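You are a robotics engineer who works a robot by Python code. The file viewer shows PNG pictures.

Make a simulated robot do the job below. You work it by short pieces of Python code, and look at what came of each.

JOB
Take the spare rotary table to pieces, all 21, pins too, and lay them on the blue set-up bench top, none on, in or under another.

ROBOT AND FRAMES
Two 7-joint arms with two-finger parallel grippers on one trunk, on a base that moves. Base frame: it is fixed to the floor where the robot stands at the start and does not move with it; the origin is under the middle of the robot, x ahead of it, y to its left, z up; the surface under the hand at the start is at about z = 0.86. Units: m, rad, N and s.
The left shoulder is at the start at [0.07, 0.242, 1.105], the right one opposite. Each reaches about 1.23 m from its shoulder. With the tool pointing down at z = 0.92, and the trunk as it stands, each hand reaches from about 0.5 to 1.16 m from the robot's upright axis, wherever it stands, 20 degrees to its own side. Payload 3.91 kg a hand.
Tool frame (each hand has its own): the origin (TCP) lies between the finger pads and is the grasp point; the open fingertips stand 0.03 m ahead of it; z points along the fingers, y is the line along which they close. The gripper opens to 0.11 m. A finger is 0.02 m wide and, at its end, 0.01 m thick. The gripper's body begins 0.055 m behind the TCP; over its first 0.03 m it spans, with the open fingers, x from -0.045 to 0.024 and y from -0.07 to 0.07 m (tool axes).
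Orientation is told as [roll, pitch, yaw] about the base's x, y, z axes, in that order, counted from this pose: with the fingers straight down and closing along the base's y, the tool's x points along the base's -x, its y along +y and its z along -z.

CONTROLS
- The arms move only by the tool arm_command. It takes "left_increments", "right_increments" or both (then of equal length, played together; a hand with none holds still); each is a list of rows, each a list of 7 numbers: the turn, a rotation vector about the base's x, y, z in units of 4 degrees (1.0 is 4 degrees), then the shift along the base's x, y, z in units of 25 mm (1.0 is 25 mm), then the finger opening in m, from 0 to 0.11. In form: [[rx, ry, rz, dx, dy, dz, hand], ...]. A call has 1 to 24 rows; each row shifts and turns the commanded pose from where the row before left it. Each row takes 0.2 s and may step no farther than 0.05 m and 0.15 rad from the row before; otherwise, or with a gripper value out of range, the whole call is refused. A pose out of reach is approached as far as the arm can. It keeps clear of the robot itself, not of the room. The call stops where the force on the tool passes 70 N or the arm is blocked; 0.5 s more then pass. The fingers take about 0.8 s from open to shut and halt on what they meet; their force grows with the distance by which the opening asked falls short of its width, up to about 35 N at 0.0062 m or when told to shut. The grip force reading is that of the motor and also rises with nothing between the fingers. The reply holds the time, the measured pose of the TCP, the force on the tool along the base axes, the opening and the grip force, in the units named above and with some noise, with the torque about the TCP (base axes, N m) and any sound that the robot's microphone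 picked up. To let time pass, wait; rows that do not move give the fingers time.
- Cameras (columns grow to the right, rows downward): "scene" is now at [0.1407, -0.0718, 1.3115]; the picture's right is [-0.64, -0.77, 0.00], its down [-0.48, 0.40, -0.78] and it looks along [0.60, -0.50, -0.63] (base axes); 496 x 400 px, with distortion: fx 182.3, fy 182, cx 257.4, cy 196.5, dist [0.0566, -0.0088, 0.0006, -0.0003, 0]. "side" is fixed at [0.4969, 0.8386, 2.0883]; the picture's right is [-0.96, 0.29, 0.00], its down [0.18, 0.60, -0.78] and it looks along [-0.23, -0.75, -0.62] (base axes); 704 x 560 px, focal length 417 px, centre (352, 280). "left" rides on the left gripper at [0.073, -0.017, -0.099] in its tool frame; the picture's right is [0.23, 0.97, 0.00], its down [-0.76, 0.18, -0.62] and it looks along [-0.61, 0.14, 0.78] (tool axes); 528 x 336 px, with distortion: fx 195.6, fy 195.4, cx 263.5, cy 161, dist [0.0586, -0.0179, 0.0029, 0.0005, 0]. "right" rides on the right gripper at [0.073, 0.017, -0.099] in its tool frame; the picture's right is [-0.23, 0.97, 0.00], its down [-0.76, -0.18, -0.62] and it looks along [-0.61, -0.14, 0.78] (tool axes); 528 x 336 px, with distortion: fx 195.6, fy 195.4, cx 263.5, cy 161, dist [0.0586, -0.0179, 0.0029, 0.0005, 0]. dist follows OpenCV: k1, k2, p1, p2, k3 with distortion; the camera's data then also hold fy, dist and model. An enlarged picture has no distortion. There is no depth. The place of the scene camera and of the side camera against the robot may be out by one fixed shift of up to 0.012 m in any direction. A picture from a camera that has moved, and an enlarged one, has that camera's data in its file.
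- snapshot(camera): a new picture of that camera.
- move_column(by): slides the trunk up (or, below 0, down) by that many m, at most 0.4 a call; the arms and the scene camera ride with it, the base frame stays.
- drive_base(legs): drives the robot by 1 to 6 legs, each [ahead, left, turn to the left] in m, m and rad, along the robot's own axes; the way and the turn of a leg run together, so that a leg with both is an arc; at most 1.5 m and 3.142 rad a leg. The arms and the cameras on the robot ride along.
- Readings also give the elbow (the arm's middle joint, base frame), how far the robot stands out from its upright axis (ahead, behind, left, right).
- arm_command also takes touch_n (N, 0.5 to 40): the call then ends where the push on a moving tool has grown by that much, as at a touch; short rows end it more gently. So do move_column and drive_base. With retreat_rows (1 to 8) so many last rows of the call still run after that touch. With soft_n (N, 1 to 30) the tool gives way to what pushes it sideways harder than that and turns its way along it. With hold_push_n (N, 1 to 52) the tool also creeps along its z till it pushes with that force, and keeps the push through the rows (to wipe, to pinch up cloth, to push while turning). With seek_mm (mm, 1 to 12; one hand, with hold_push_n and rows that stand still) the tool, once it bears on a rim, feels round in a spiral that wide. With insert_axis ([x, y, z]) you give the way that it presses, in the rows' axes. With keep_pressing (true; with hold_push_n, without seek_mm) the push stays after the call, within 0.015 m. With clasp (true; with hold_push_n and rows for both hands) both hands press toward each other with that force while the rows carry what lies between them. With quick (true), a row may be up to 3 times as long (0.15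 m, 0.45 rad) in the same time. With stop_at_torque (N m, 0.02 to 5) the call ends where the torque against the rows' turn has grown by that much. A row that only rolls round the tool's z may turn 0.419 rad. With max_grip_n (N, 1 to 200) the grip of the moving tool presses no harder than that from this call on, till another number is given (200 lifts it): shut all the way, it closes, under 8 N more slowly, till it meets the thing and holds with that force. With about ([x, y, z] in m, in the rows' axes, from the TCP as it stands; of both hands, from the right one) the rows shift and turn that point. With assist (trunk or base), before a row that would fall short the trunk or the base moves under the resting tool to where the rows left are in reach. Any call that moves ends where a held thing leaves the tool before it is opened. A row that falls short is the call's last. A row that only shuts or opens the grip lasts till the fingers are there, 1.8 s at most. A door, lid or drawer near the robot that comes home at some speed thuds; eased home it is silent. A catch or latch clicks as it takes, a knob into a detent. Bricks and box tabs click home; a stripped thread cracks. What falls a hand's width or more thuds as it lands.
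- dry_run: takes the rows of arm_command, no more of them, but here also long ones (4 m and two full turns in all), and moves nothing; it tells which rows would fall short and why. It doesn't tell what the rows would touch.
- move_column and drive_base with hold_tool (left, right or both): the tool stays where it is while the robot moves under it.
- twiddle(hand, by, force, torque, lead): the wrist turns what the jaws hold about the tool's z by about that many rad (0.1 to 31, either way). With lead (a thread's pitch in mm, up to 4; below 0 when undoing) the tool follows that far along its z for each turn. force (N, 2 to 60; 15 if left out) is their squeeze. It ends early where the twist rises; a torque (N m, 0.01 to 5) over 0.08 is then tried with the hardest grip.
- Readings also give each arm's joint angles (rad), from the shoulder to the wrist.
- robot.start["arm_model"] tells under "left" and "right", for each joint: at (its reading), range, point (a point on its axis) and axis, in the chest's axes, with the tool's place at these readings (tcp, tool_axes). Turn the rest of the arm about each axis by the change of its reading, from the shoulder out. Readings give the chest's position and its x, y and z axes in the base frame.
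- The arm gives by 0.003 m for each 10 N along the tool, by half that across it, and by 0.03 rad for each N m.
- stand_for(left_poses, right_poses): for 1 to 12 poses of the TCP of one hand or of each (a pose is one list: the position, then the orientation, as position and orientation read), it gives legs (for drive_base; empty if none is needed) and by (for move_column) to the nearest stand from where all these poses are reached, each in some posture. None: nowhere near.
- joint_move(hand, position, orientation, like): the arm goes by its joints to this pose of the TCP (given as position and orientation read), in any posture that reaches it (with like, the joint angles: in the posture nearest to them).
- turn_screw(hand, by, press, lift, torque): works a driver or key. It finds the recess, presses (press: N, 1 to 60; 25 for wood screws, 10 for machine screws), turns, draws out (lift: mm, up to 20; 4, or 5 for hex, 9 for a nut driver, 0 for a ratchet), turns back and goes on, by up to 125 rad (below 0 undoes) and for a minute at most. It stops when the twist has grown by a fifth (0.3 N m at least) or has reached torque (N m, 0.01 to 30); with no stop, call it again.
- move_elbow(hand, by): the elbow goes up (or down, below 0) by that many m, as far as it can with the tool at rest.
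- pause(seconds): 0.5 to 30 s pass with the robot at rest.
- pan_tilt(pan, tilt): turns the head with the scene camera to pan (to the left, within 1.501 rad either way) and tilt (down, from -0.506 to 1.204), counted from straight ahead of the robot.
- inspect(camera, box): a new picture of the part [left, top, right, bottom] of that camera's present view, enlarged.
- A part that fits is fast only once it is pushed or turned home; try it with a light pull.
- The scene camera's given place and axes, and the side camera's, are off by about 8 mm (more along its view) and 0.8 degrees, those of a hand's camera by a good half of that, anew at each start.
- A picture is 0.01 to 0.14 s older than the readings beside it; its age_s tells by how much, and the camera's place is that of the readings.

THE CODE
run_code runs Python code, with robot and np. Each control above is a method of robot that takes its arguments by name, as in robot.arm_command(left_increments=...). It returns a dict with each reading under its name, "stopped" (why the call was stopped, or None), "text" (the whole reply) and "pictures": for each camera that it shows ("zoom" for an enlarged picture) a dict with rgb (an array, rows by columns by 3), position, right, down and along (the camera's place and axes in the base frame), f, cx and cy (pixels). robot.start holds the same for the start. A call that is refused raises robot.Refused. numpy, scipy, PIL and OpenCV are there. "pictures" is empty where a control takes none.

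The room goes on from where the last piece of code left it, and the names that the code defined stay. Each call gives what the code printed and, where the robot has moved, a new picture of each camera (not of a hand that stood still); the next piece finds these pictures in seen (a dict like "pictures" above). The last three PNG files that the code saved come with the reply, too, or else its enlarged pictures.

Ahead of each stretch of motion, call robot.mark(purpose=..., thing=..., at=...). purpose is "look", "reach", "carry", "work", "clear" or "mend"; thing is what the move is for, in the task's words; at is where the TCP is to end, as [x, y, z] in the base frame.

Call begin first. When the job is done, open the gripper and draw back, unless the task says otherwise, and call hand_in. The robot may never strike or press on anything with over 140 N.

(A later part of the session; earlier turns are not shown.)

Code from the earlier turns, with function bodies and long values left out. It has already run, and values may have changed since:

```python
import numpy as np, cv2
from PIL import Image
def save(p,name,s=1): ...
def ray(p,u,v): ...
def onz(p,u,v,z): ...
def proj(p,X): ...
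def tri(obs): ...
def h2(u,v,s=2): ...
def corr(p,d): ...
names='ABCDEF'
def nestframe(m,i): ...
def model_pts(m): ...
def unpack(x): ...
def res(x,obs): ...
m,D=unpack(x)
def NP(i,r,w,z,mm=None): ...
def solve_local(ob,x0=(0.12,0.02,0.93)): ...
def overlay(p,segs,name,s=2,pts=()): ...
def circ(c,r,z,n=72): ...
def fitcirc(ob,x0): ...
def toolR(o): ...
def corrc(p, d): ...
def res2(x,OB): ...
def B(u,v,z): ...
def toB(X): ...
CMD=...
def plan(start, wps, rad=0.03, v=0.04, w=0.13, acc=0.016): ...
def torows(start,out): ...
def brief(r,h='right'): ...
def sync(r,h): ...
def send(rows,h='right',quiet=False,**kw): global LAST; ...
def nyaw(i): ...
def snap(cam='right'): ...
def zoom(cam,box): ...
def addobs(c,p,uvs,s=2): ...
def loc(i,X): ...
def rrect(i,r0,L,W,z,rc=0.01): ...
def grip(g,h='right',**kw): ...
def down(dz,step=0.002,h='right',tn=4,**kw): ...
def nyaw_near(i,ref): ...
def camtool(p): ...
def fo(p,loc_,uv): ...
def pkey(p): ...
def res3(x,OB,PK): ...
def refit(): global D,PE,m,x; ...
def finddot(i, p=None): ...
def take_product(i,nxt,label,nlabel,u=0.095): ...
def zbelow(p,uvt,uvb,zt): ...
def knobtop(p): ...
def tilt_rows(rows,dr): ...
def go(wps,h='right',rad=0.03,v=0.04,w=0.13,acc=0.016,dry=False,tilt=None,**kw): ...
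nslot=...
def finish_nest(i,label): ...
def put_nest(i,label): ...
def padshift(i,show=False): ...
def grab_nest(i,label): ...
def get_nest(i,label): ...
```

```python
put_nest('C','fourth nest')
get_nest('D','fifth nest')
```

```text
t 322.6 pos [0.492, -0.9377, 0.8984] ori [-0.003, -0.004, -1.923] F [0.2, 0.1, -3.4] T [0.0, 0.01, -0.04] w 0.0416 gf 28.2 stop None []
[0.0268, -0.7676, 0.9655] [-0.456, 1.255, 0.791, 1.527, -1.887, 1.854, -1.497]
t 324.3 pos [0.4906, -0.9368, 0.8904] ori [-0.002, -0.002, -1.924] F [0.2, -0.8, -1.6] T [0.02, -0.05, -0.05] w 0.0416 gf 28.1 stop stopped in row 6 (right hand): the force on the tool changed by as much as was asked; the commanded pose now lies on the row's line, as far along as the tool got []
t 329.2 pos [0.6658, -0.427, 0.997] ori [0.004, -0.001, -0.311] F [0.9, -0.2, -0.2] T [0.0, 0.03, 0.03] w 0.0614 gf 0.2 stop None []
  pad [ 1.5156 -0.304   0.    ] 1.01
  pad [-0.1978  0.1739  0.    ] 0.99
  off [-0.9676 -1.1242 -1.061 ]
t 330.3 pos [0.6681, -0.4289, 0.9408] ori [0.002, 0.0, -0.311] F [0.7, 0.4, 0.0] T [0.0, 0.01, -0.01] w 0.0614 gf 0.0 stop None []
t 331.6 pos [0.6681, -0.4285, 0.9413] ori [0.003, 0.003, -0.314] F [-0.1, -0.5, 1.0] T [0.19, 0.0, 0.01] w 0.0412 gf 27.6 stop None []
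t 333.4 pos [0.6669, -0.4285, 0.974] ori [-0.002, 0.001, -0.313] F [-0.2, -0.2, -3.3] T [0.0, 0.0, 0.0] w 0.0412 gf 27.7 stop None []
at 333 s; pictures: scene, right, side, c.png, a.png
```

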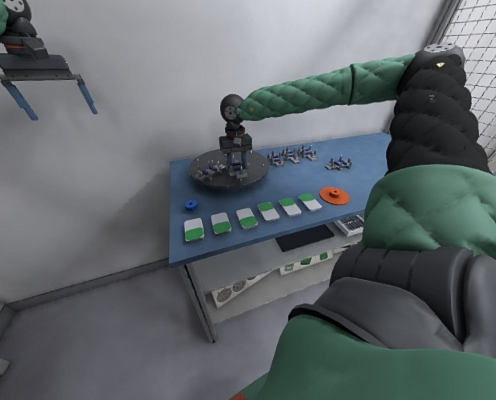

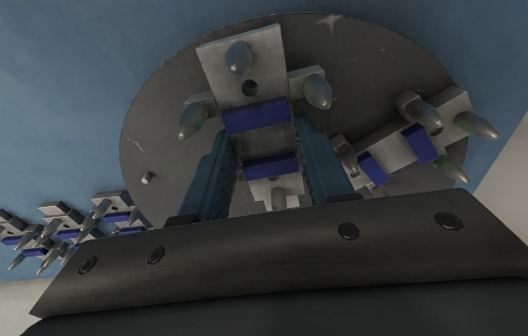

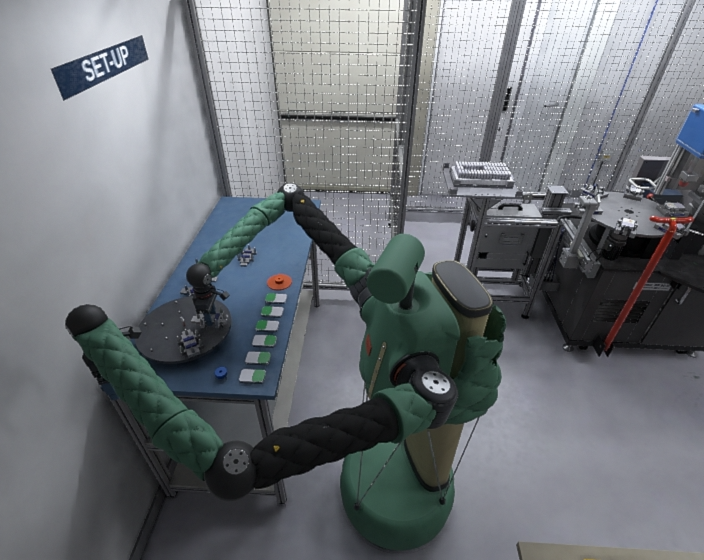

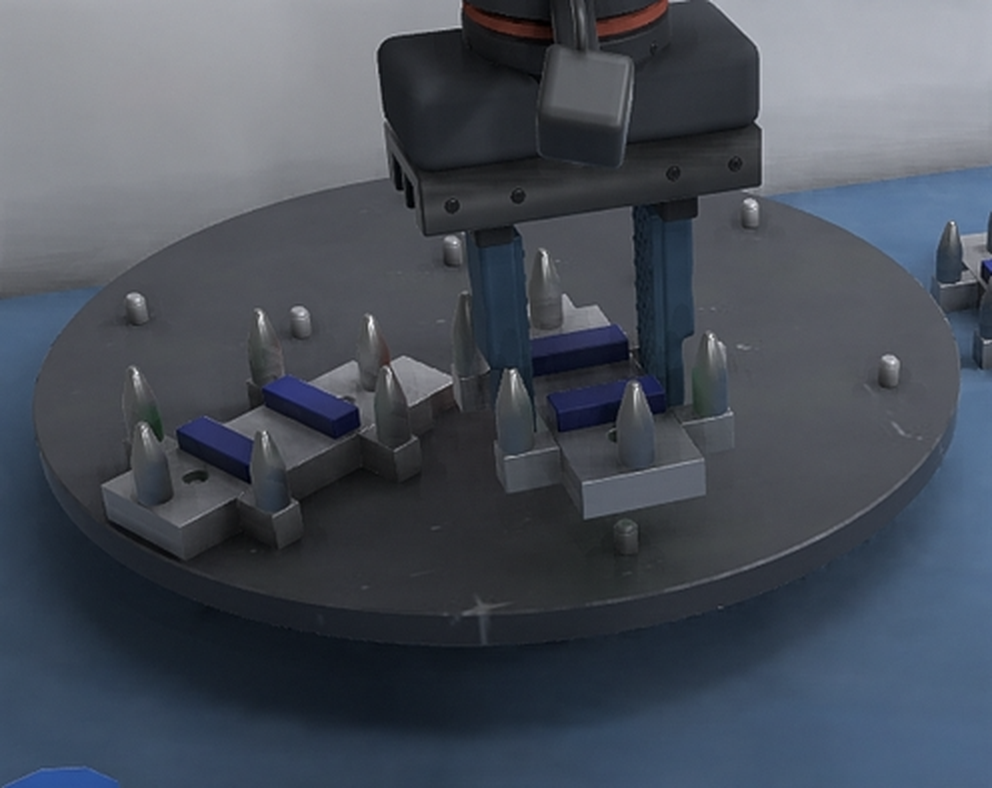

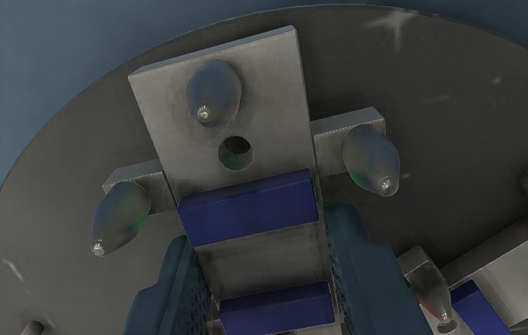

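```python
save(zoom('side',[170,295,235,347]),'b.png',1);save(zoom('right',[220,130,330,200]),'a.png',1)
```

```text
at 333 s; pictures: b.png, a.png
```

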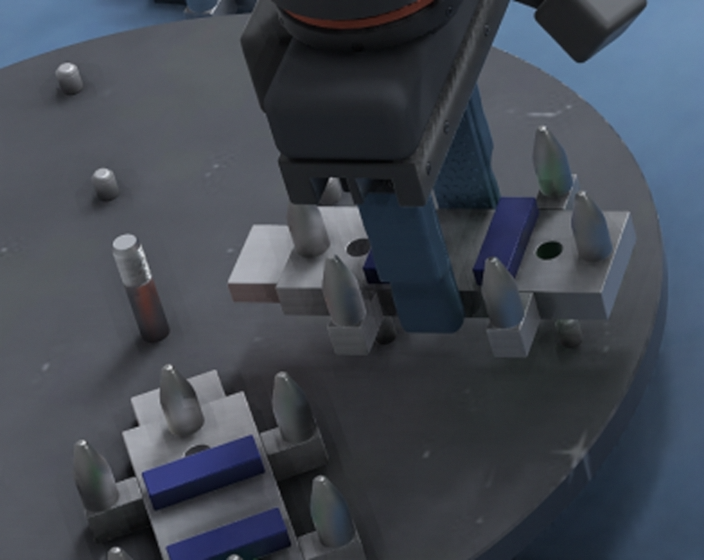

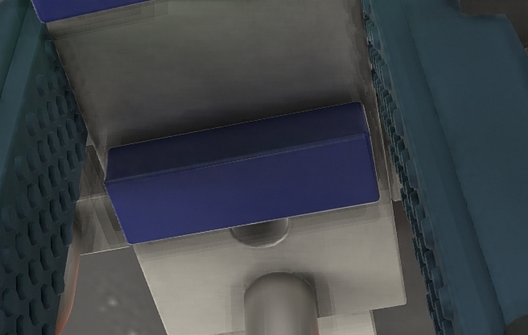

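```python
put_nest('D','fifth nest')
get_nest('E','sixth nest')
```

```text
t 337.6 pos [0.4056, -0.8831, 0.8979] ori [-0.002, -0.001, -1.916] F [0.3, -0.3, -2.8] T [0.0, -0.01, -0.01] w 0.0412 gf 27.7 stop None []
[-0.0672, -0.7451, 0.965] [-0.85, 1.138, 1.141, 1.778, -1.81, 1.852, -1.421]
t 339.3 pos [0.4074, -0.8829, 0.8929] ori [-0.002, -0.001, -1.916] F [-0.2, -0.3, -2.4] T [-0.03, -0.02, 0.02] w 0.0412 gf 27.6 stop stopped in row 6 (right hand): the force on the tool changed by as much as was asked; the commanded pose now lies on the row's line, as far along as the tool got []
t 345.3 pos [0.7518, -0.3491, 0.9945] ori [-0.006, 0.002, -1.361] F [-1.0, -0.3, 0.7] T [-0.02, -0.02, 0.0] w 0.0618 gf 0.0 stop None []
  pad [-2.1454 -1.564   0.    ] 0.9
  pad [-2.2109  0.1324  0.    ] 0.91
  off [ 3.7258 -0.6349  2.2494]
t 346.7 pos [0.7525, -0.3505, 0.9401] ori [-0.006, 0.0, -1.361] F [-1.9, 0.3, 4.7] T [0.08, -0.18, 0.04] w 0.0618 gf 0.0 stop None []
t 347.9 pos [0.7527, -0.3506, 0.9402] ori [-0.006, 0.002, -1.359] F [-0.4, 0.7, 1.2] T [-0.26, -0.13, -0.01] w 0.0417 gf 28.2 stop None []
t 350.3 pos [0.7533, -0.3503, 0.9708] ori [-0.006, 0.002, -1.361] F [0.0, -0.4, -2.2] T [-0.01, 0.0, -0.06] w 0.0417 gf 27.7 stop None []
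at 350 s; pictures: scene, right, side, c.png, a.png
```

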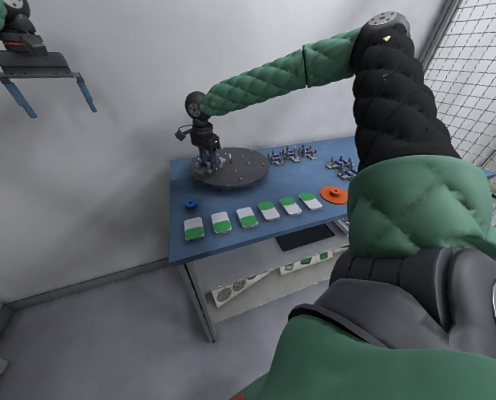

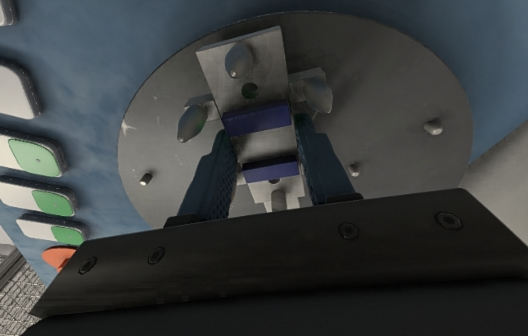

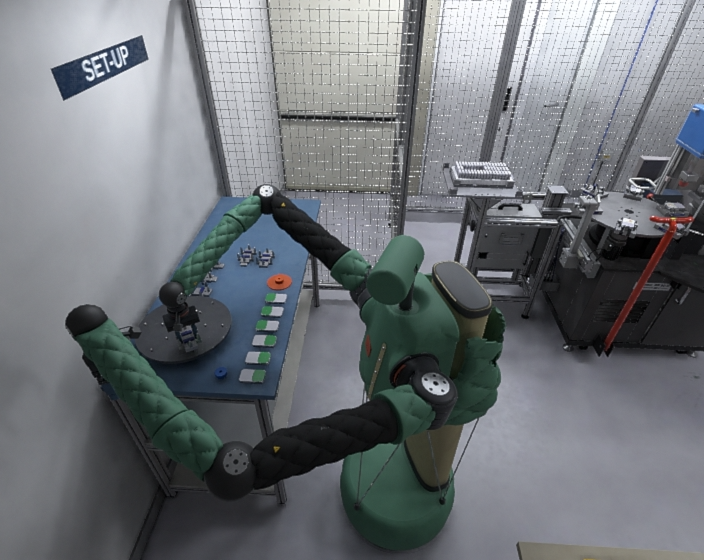

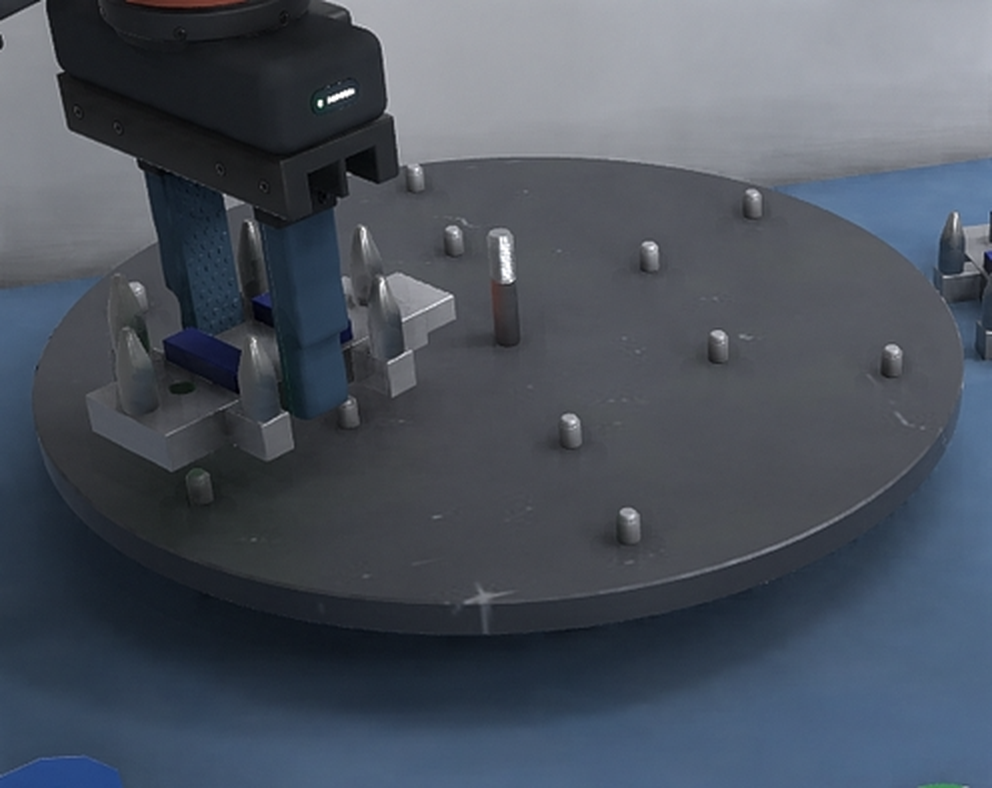

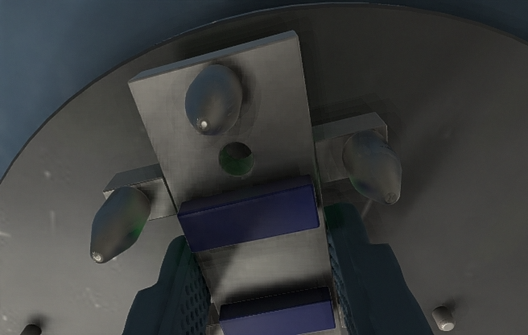

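```python
put_nest('E','sixth nest')
zS=zoom('side',[133,285,243,372]);zT=zoom('scene',[186,135,272,200])
PIN={i+k:NP(i,r_,0,0.920) for i in names for k,r_ in (('i',0.0845),('o',0.1515))}
overlay(corrc(zS,D['side']),[],'b.png',2,list(PIN.values()));overlay(corrc(zT,D['scene']),[],'c.png',2,list(PIN.values()))
save(zoom('scene',[226,168,252,189]),'a.png',1)
```

```text
t 355.2 pos [0.3103, -0.8503, 0.8981] ori [-0.007, 0.0, -1.922] F [0.2, 1.3, -3.1] T [0.0, -0.01, 0.02] w 0.0417 gf 27.5 stop None []
[-0.1548, -0.7078, 0.9457] [-0.988, 0.97, 1.299, 1.95, -1.794, 1.885, -1.433]
t 356.8 pos [0.3096, -0.8503, 0.8906] ori [-0.007, 0.0, -1.922] F [-0.1, 0.1, -2.5] T [-0.02, 0.01, -0.02] w 0.0417 gf 27.5 stop stopped in row 5 (right hand): the force on the tool changed by as much as was asked; the commanded pose now lies on the row's line, as far along as the tool got []
at 357 s; pictures: scene, right, side, b.png, c.png, a.png
```

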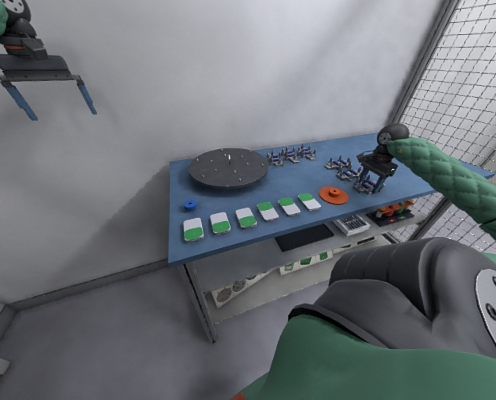

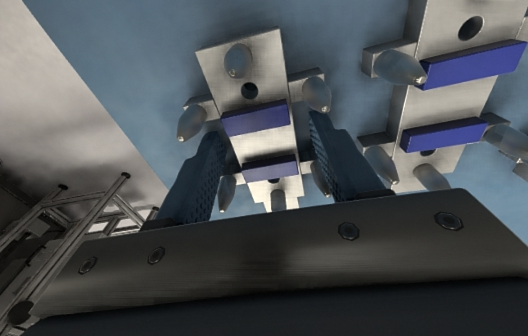

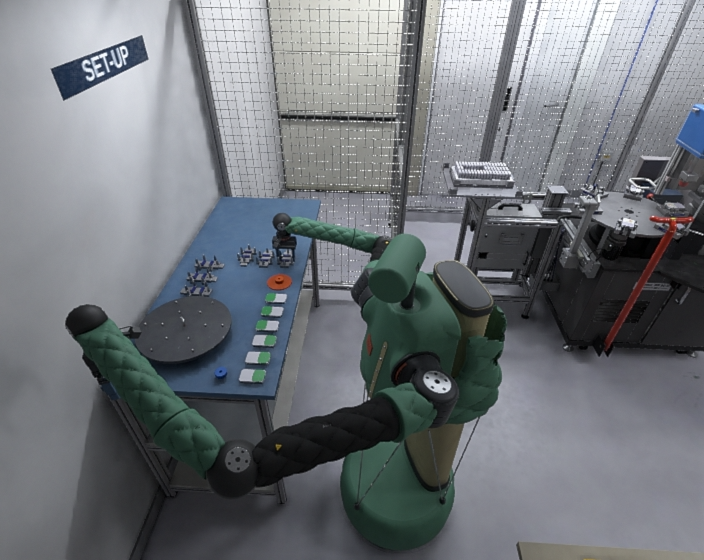

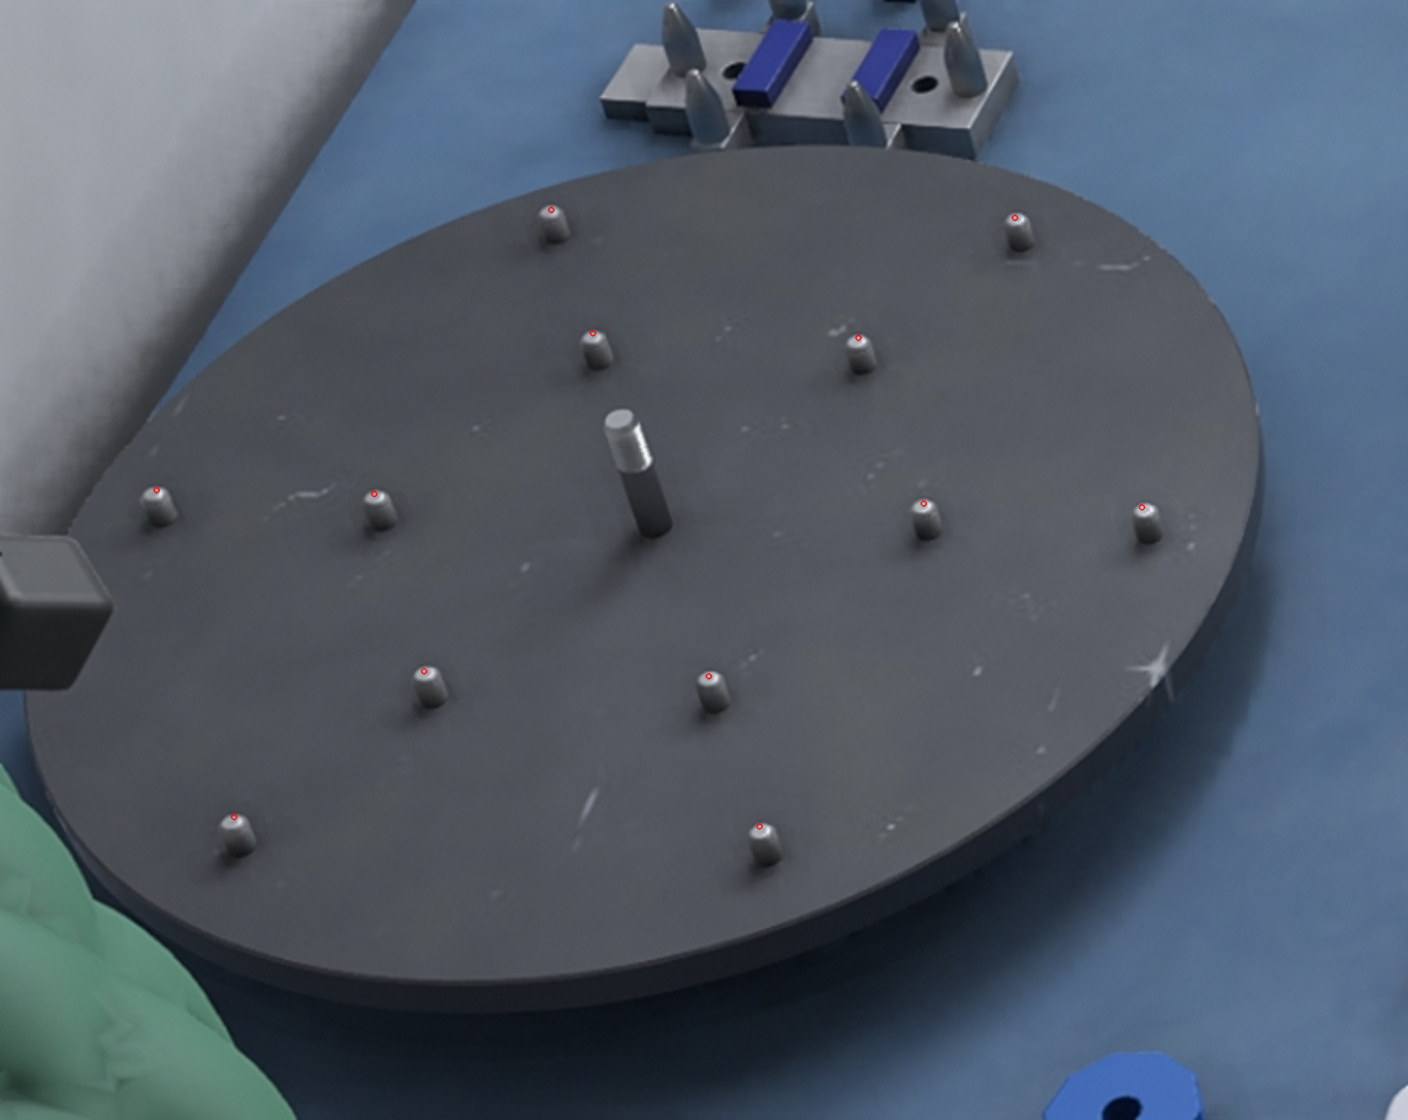

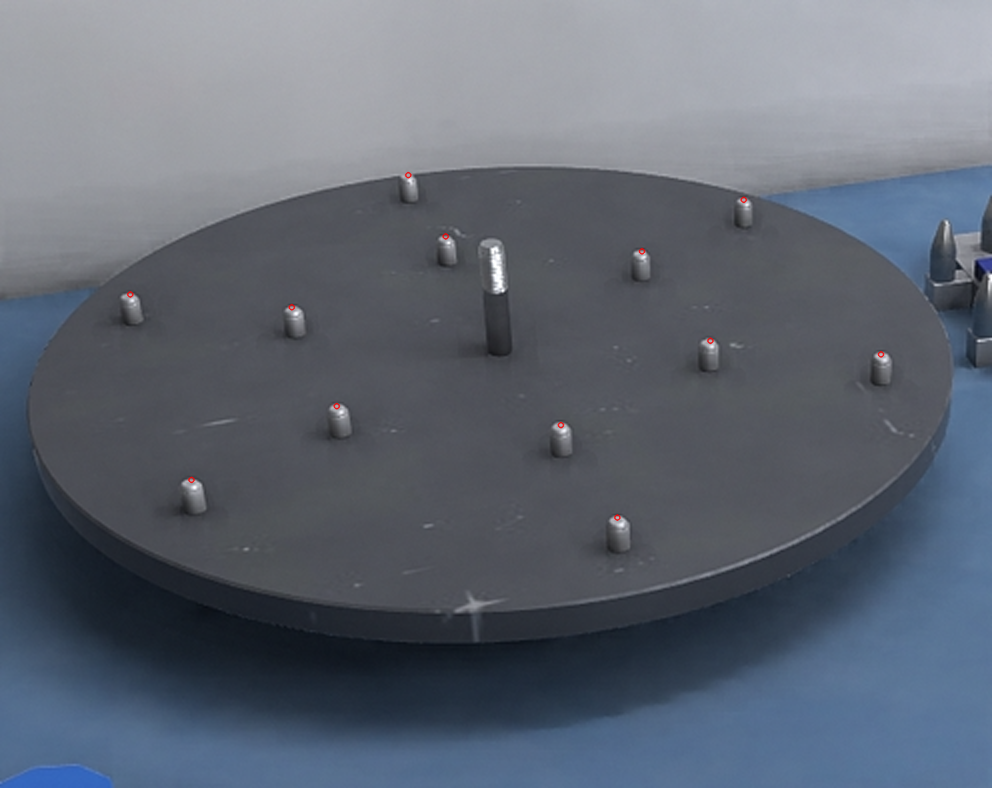

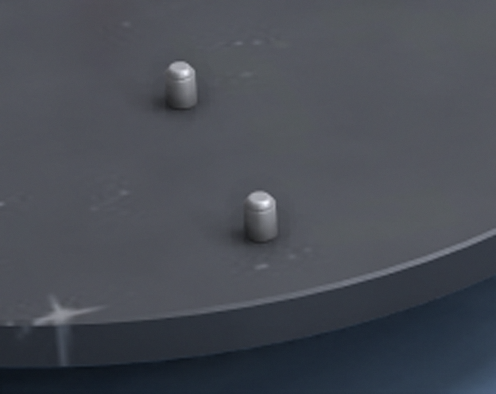

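```python
PY=np.radians(-55);GO=0.022;ZT=0.9195
def pinhull(X,z0=0.9095,zt=ZT):
    return np.vstack([circ(X,0.004,z0,24),circ(X,0.004,zt-0.003,24),circ(X,0.0024,zt,24)])
def pinview(k):
    full=snap();uv=proj(corrc(full,D['right']),[*PIN[k][:2],0.915])[0]
    z=zoom('right',[uv[0]-44,uv[1]-28,uv[0]+44,uv[1]+28]);Z=corrc(z,D['right'])
    overlay(Z,[circ(PIN[k],0.0024,ZT),circ(PIN[k],0.004,0.9095)],'a.png',2);return z
robot.mark(purpose='reach',thing='pin 1',at=[*map(float,PIN['Co'][:2]),0.9415])
p=CMD['right']['p'];y0=CMD['right']['yaw']
r=go([(np.r_[p[:2],0.945],y0,0.062),(np.r_[p[:2],1.0],y0,0.062),(np.r_[PIN['Co'][:2],1.0],PY,GO),(np.r_[PIN['Co'][:2],0.975],PY,GO)],rad=[0.01,0.04,0.02],tilt=(0.003,0))
zp=pinview('Co');print(CMD['right']['p']-camtool(zp)[0])
```

```text
t 361.7 pos [0.6644, -0.5666, 0.9756] ori [0.002, 0.004, -0.955] F [-0.8, 0.7, 0.2] T [0.01, 0.0, -0.03] w 0.0217 gf 0.0 stop None []
[ 0.0003 -0.0013 -0.0012]
at 362 s; pictures: scene, right, side, a.png
```

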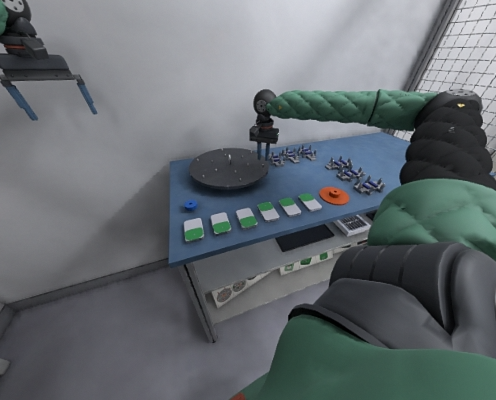

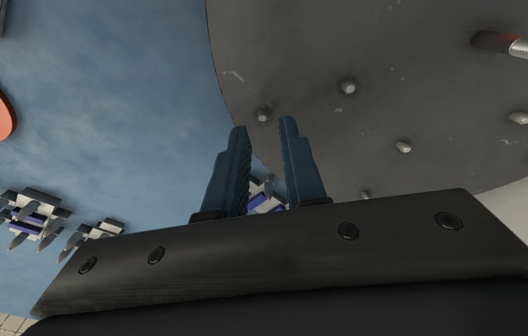

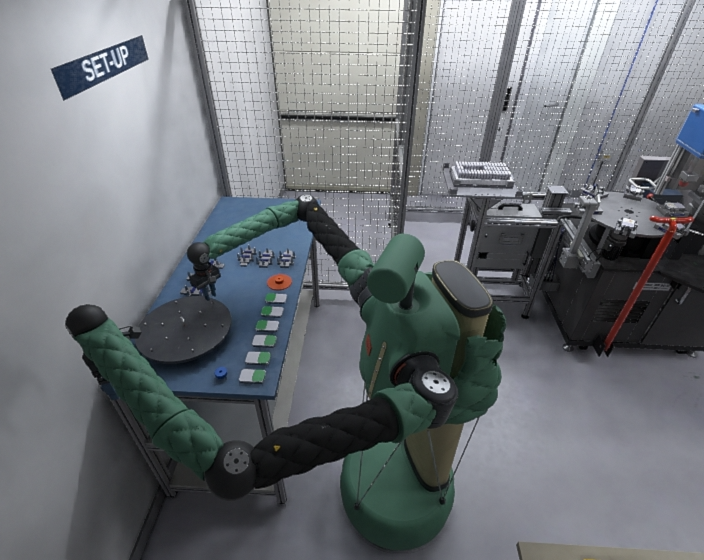

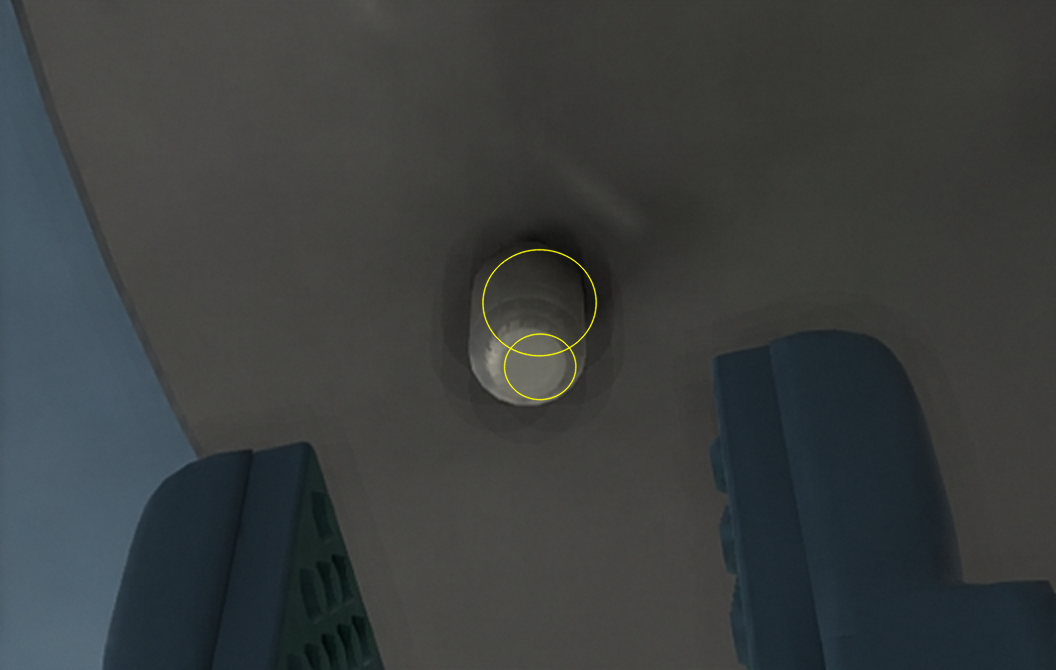

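```python
Z=corrc(zp,D['right']);t,R=camtool(zp)
fl=[]
for sy,uv in ((-1,(313,442)),(1,(714,356))):
    o,d=ray(Z,*h2(*uv));ol=R.T@(o-t);dl=R.T@d;X=ol+dl*(0.03-ol[2])/dl[2];fl.append(X);print(X)
YB=(fl[0][1]+fl[1][1])/2;print('bias',YB)
def pin_target(z,uv):
    Z=corrc(z,D['right']);t,R=camtool(z);X=onz(Z,*h2(*uv),ZT)
    g=CMD['right']['p']+(X-t)-R[:,1]*YB;g[2]=0.9412+0.5*(CMD['right']['p'][2]-t[2]);return g
g0=pin_target(zp,(528,366));print(g0-PIN['Co'])
r=go([(g0,PY,GO)],v=0.015)
r=grip(0.0,max_grip_n=20)
robot.mark(purpose='work',thing='pin 1',at=[*map(float,PIN['Co'][:2]),0.965])
r=send([[0,0,0,0,0,0.003/0.025,0.0]]*8,touch_n=10)
save(zoom('right',[200,80,332,164]),'a.png',2)
uv=proj(corrc(snap('scene'),D['scene']),[*PIN['Co'][:2],0.925])[0];save(zoom('scene',[uv[0]-16,uv[1]-13,uv[0]+16,uv[1]+13]),'b.png',2)
```

```text
[ 0.0098 -0.0111  0.03  ]
[0.0099 0.0117 0.03  ]
bias 0.0002932652385015718
[-0.0007 -0.0018  0.0206]
t 362.7 pos [0.6651, -0.5669, 0.9405] ori [0.0, 0.004, -0.955] F [0.9, 1.0, -0.5] T [-0.03, -0.02, 0.03] w 0.0217 gf 0.1 stop None []
t 363.8 pos [0.6653, -0.5674, 0.9401] ori [0.002, 0.007, -0.957] F [2.2, 1.4, 0.0] T [-0.05, 0.04, 0.0] w 0.0077 gf 28.3 stop None []
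t 364.9 pos [0.6653, -0.5675, 0.9401] ori [0.002, 0.007, -0.958] F [1.5, -0.4, -0.1] T [0.0, -0.05, -0.03] w 0.0077 gf 28.4 stop stopped in row 3 (right hand): the force on the tool changed by as much as was asked; the commanded pose now lies on the row's line, as far along as the tool got []
at 365 s; pictures: scene, right, side, a.png, b.png
```

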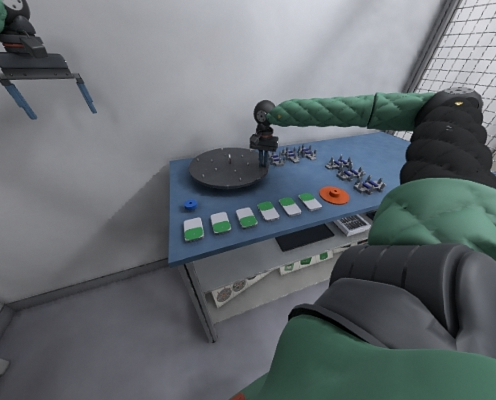

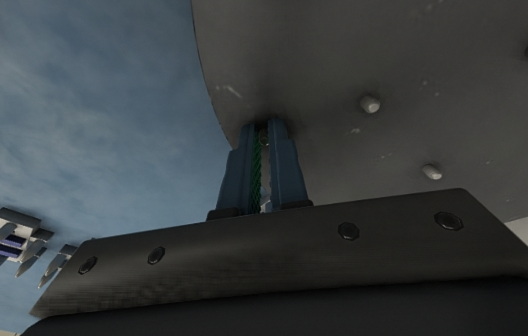

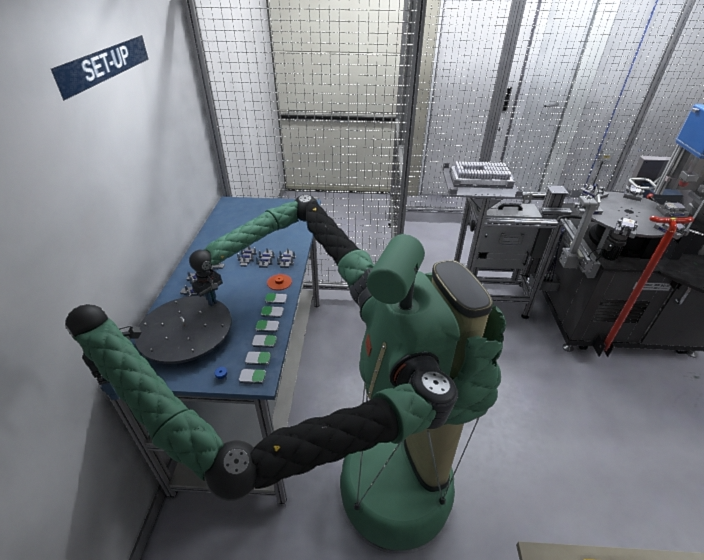

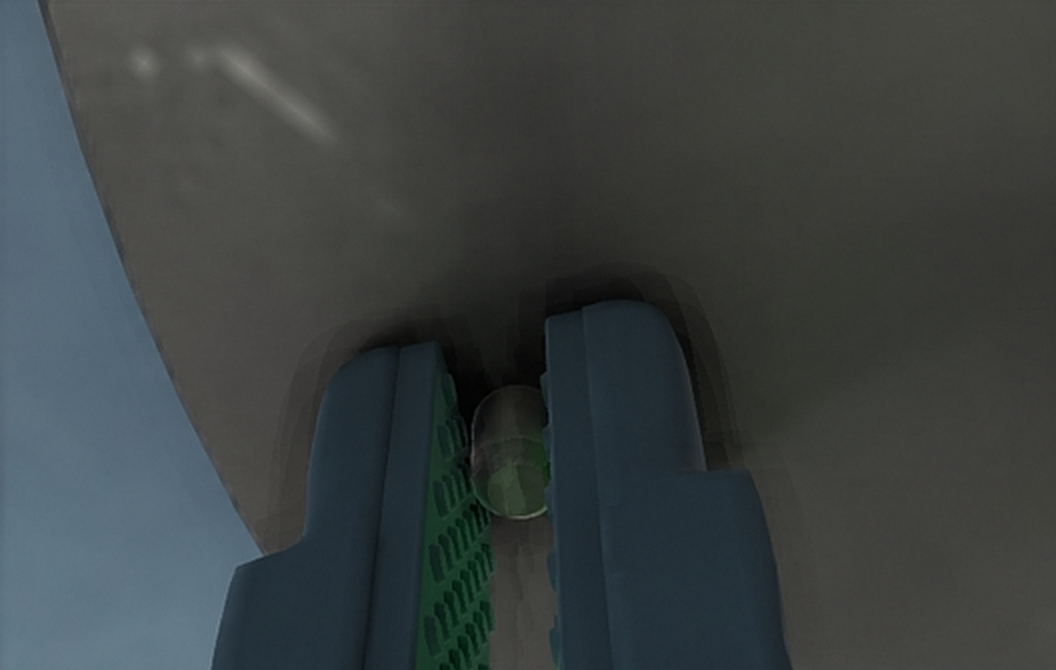

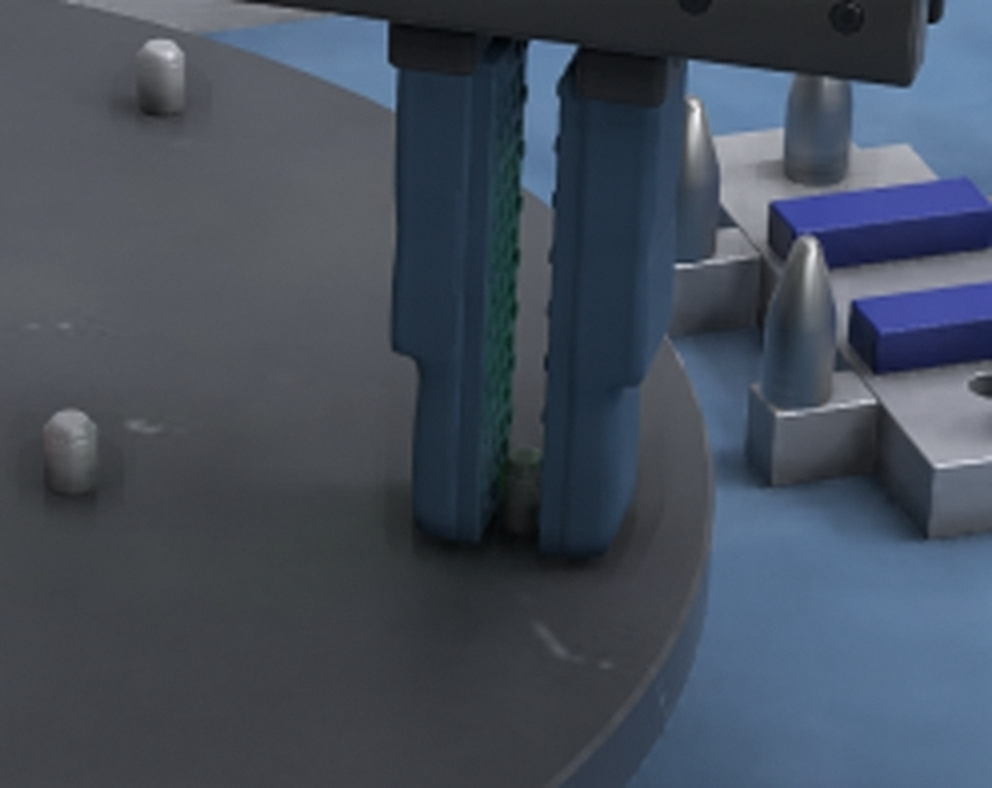

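```python
r=grip(0.0,max_grip_n=200)
r=send([[0,0,0,0,0,0.0012/0.025,0.0]]*18,touch_n=22)
print(r['text'])
save(zoom('right',[200,80,332,164]),'a.png',1)
save(zoom('scene',[186,135,272,200]),'b.png',2)
```

```text
t 365.3 pos [0.6653, -0.5675, 0.9401] ori [0.002, 0.007, -0.958] F [0.2, 2.4, 0.2] T [0.06, -0.05, -0.05] w 0.0077 gf 27.8 stop None []
t 368.9 pos [0.6628, -0.5673, 0.9501] ori [0.0, 0.01, -0.957] F [-4.8, 2.2, 7.9] T [0.08, 0.15, -0.01] w 0.0001 gf 0.0 stop stopped in row 16 (right hand): the force on the tool changed by as much as was asked; the commanded pose now lies on the row's line, as far along as the tool got []
time_s: 368.9
left_position: [0.888, -0.0278, 1.1798]
left_orientation: [0.002, 0.003, 0.0]
left_force: [-0.7, 0.1, 0.0]
left_wrist_torque: [0.01, -0.01, 0.03]
left_gripper_width: 0.1099
left_grip_force: 0.0
left_joint angles: [1.758, 0.269, -1.332, 1.232, -1.496, 1.897, -2.145]
left_elbow: [0.5899, 0.3518, 1.2166]
right_position: [0.6628, -0.5673, 0.9501]
right_orientation: [0.0, 0.01, -0.957]
right_force: [-4.8, 2.2, 7.9]
right_wrist_torque: [0.08, 0.15, -0.01]
right_gripper_width: 0.0001
right_grip_force: 0.0
right_joint angles: [-0.799, 1.806, 0.766, 1.894, -1.428, 1.471, -1.703]
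right_elbow: [0.1969, -0.7624, 1.1896]
right joints allow a turn about the tool's z of: [4.712, -1.222]
trunk travel left (down, up): [-0.55, 0.39]
robot x, y, heading: [0.0015, 0.0007, -0.001]
stands out: [0.952, 0.27, 0.441, 0.855]
chest position: [0.0097, -0.0037, 1.105]
chest axes: [[1.0, -0.0002, -0.0087], [0.0002, 1.0, 0.0034], [0.0087, -0.0034, 1.0]]
head pan, tilt: [-0.689, 0.668]
stopped in row 16 (right hand): the force on the tool changed by as much as was asked; the commanded pose now lies on the row's line, as far along as the tool got
at 369 s; pictures: scene, right, side, a.png, b.png
```

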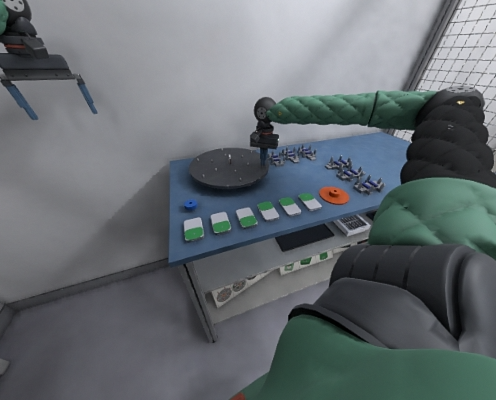

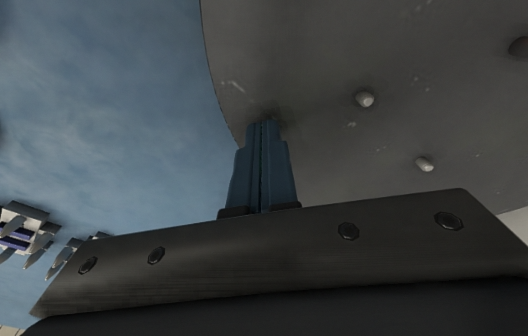

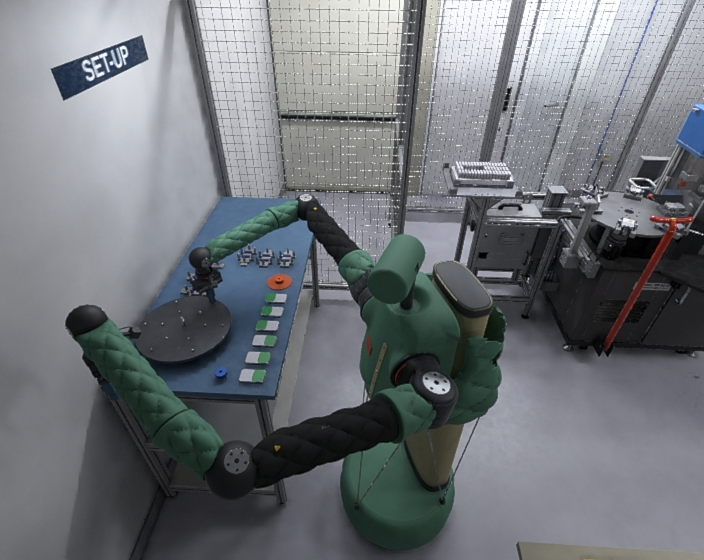

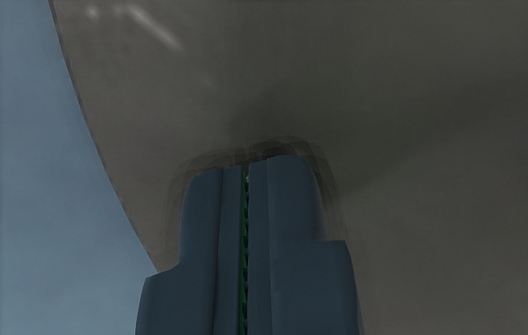

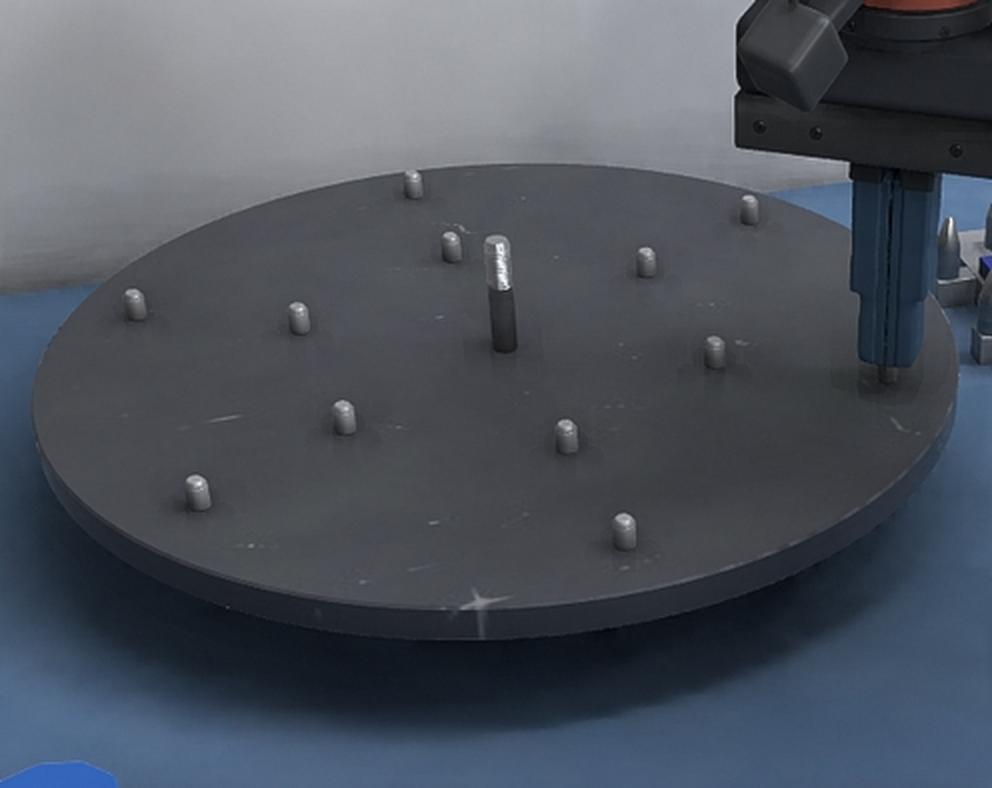

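```python
zS2=zoom('side',[133,285,243,372]);overlay(corrc(zS2,D['side']),[],'b.png',2,list(PIN.values()))
a=np.asarray(zS['rgb']).astype(float);b=np.asarray(zS2['rgb']).astype(float)
Image.fromarray(np.clip(128+3*(b-a),0,255).astype(np.uint8)).resize((1408,1120)).save('a.png')
z=zoom('scene',[186,168,272,204]);im=np.asarray(z['rgb']).astype(float)
Image.fromarray((255*np.clip(im/110,0,1)**0.7).astype(np.uint8)).resize((im.shape[1]*3,im.shape[0]*3),Image.LANCZOS).save('c.png')
```

```text
at 369 s; pictures: b.png, a.png, c.png
```

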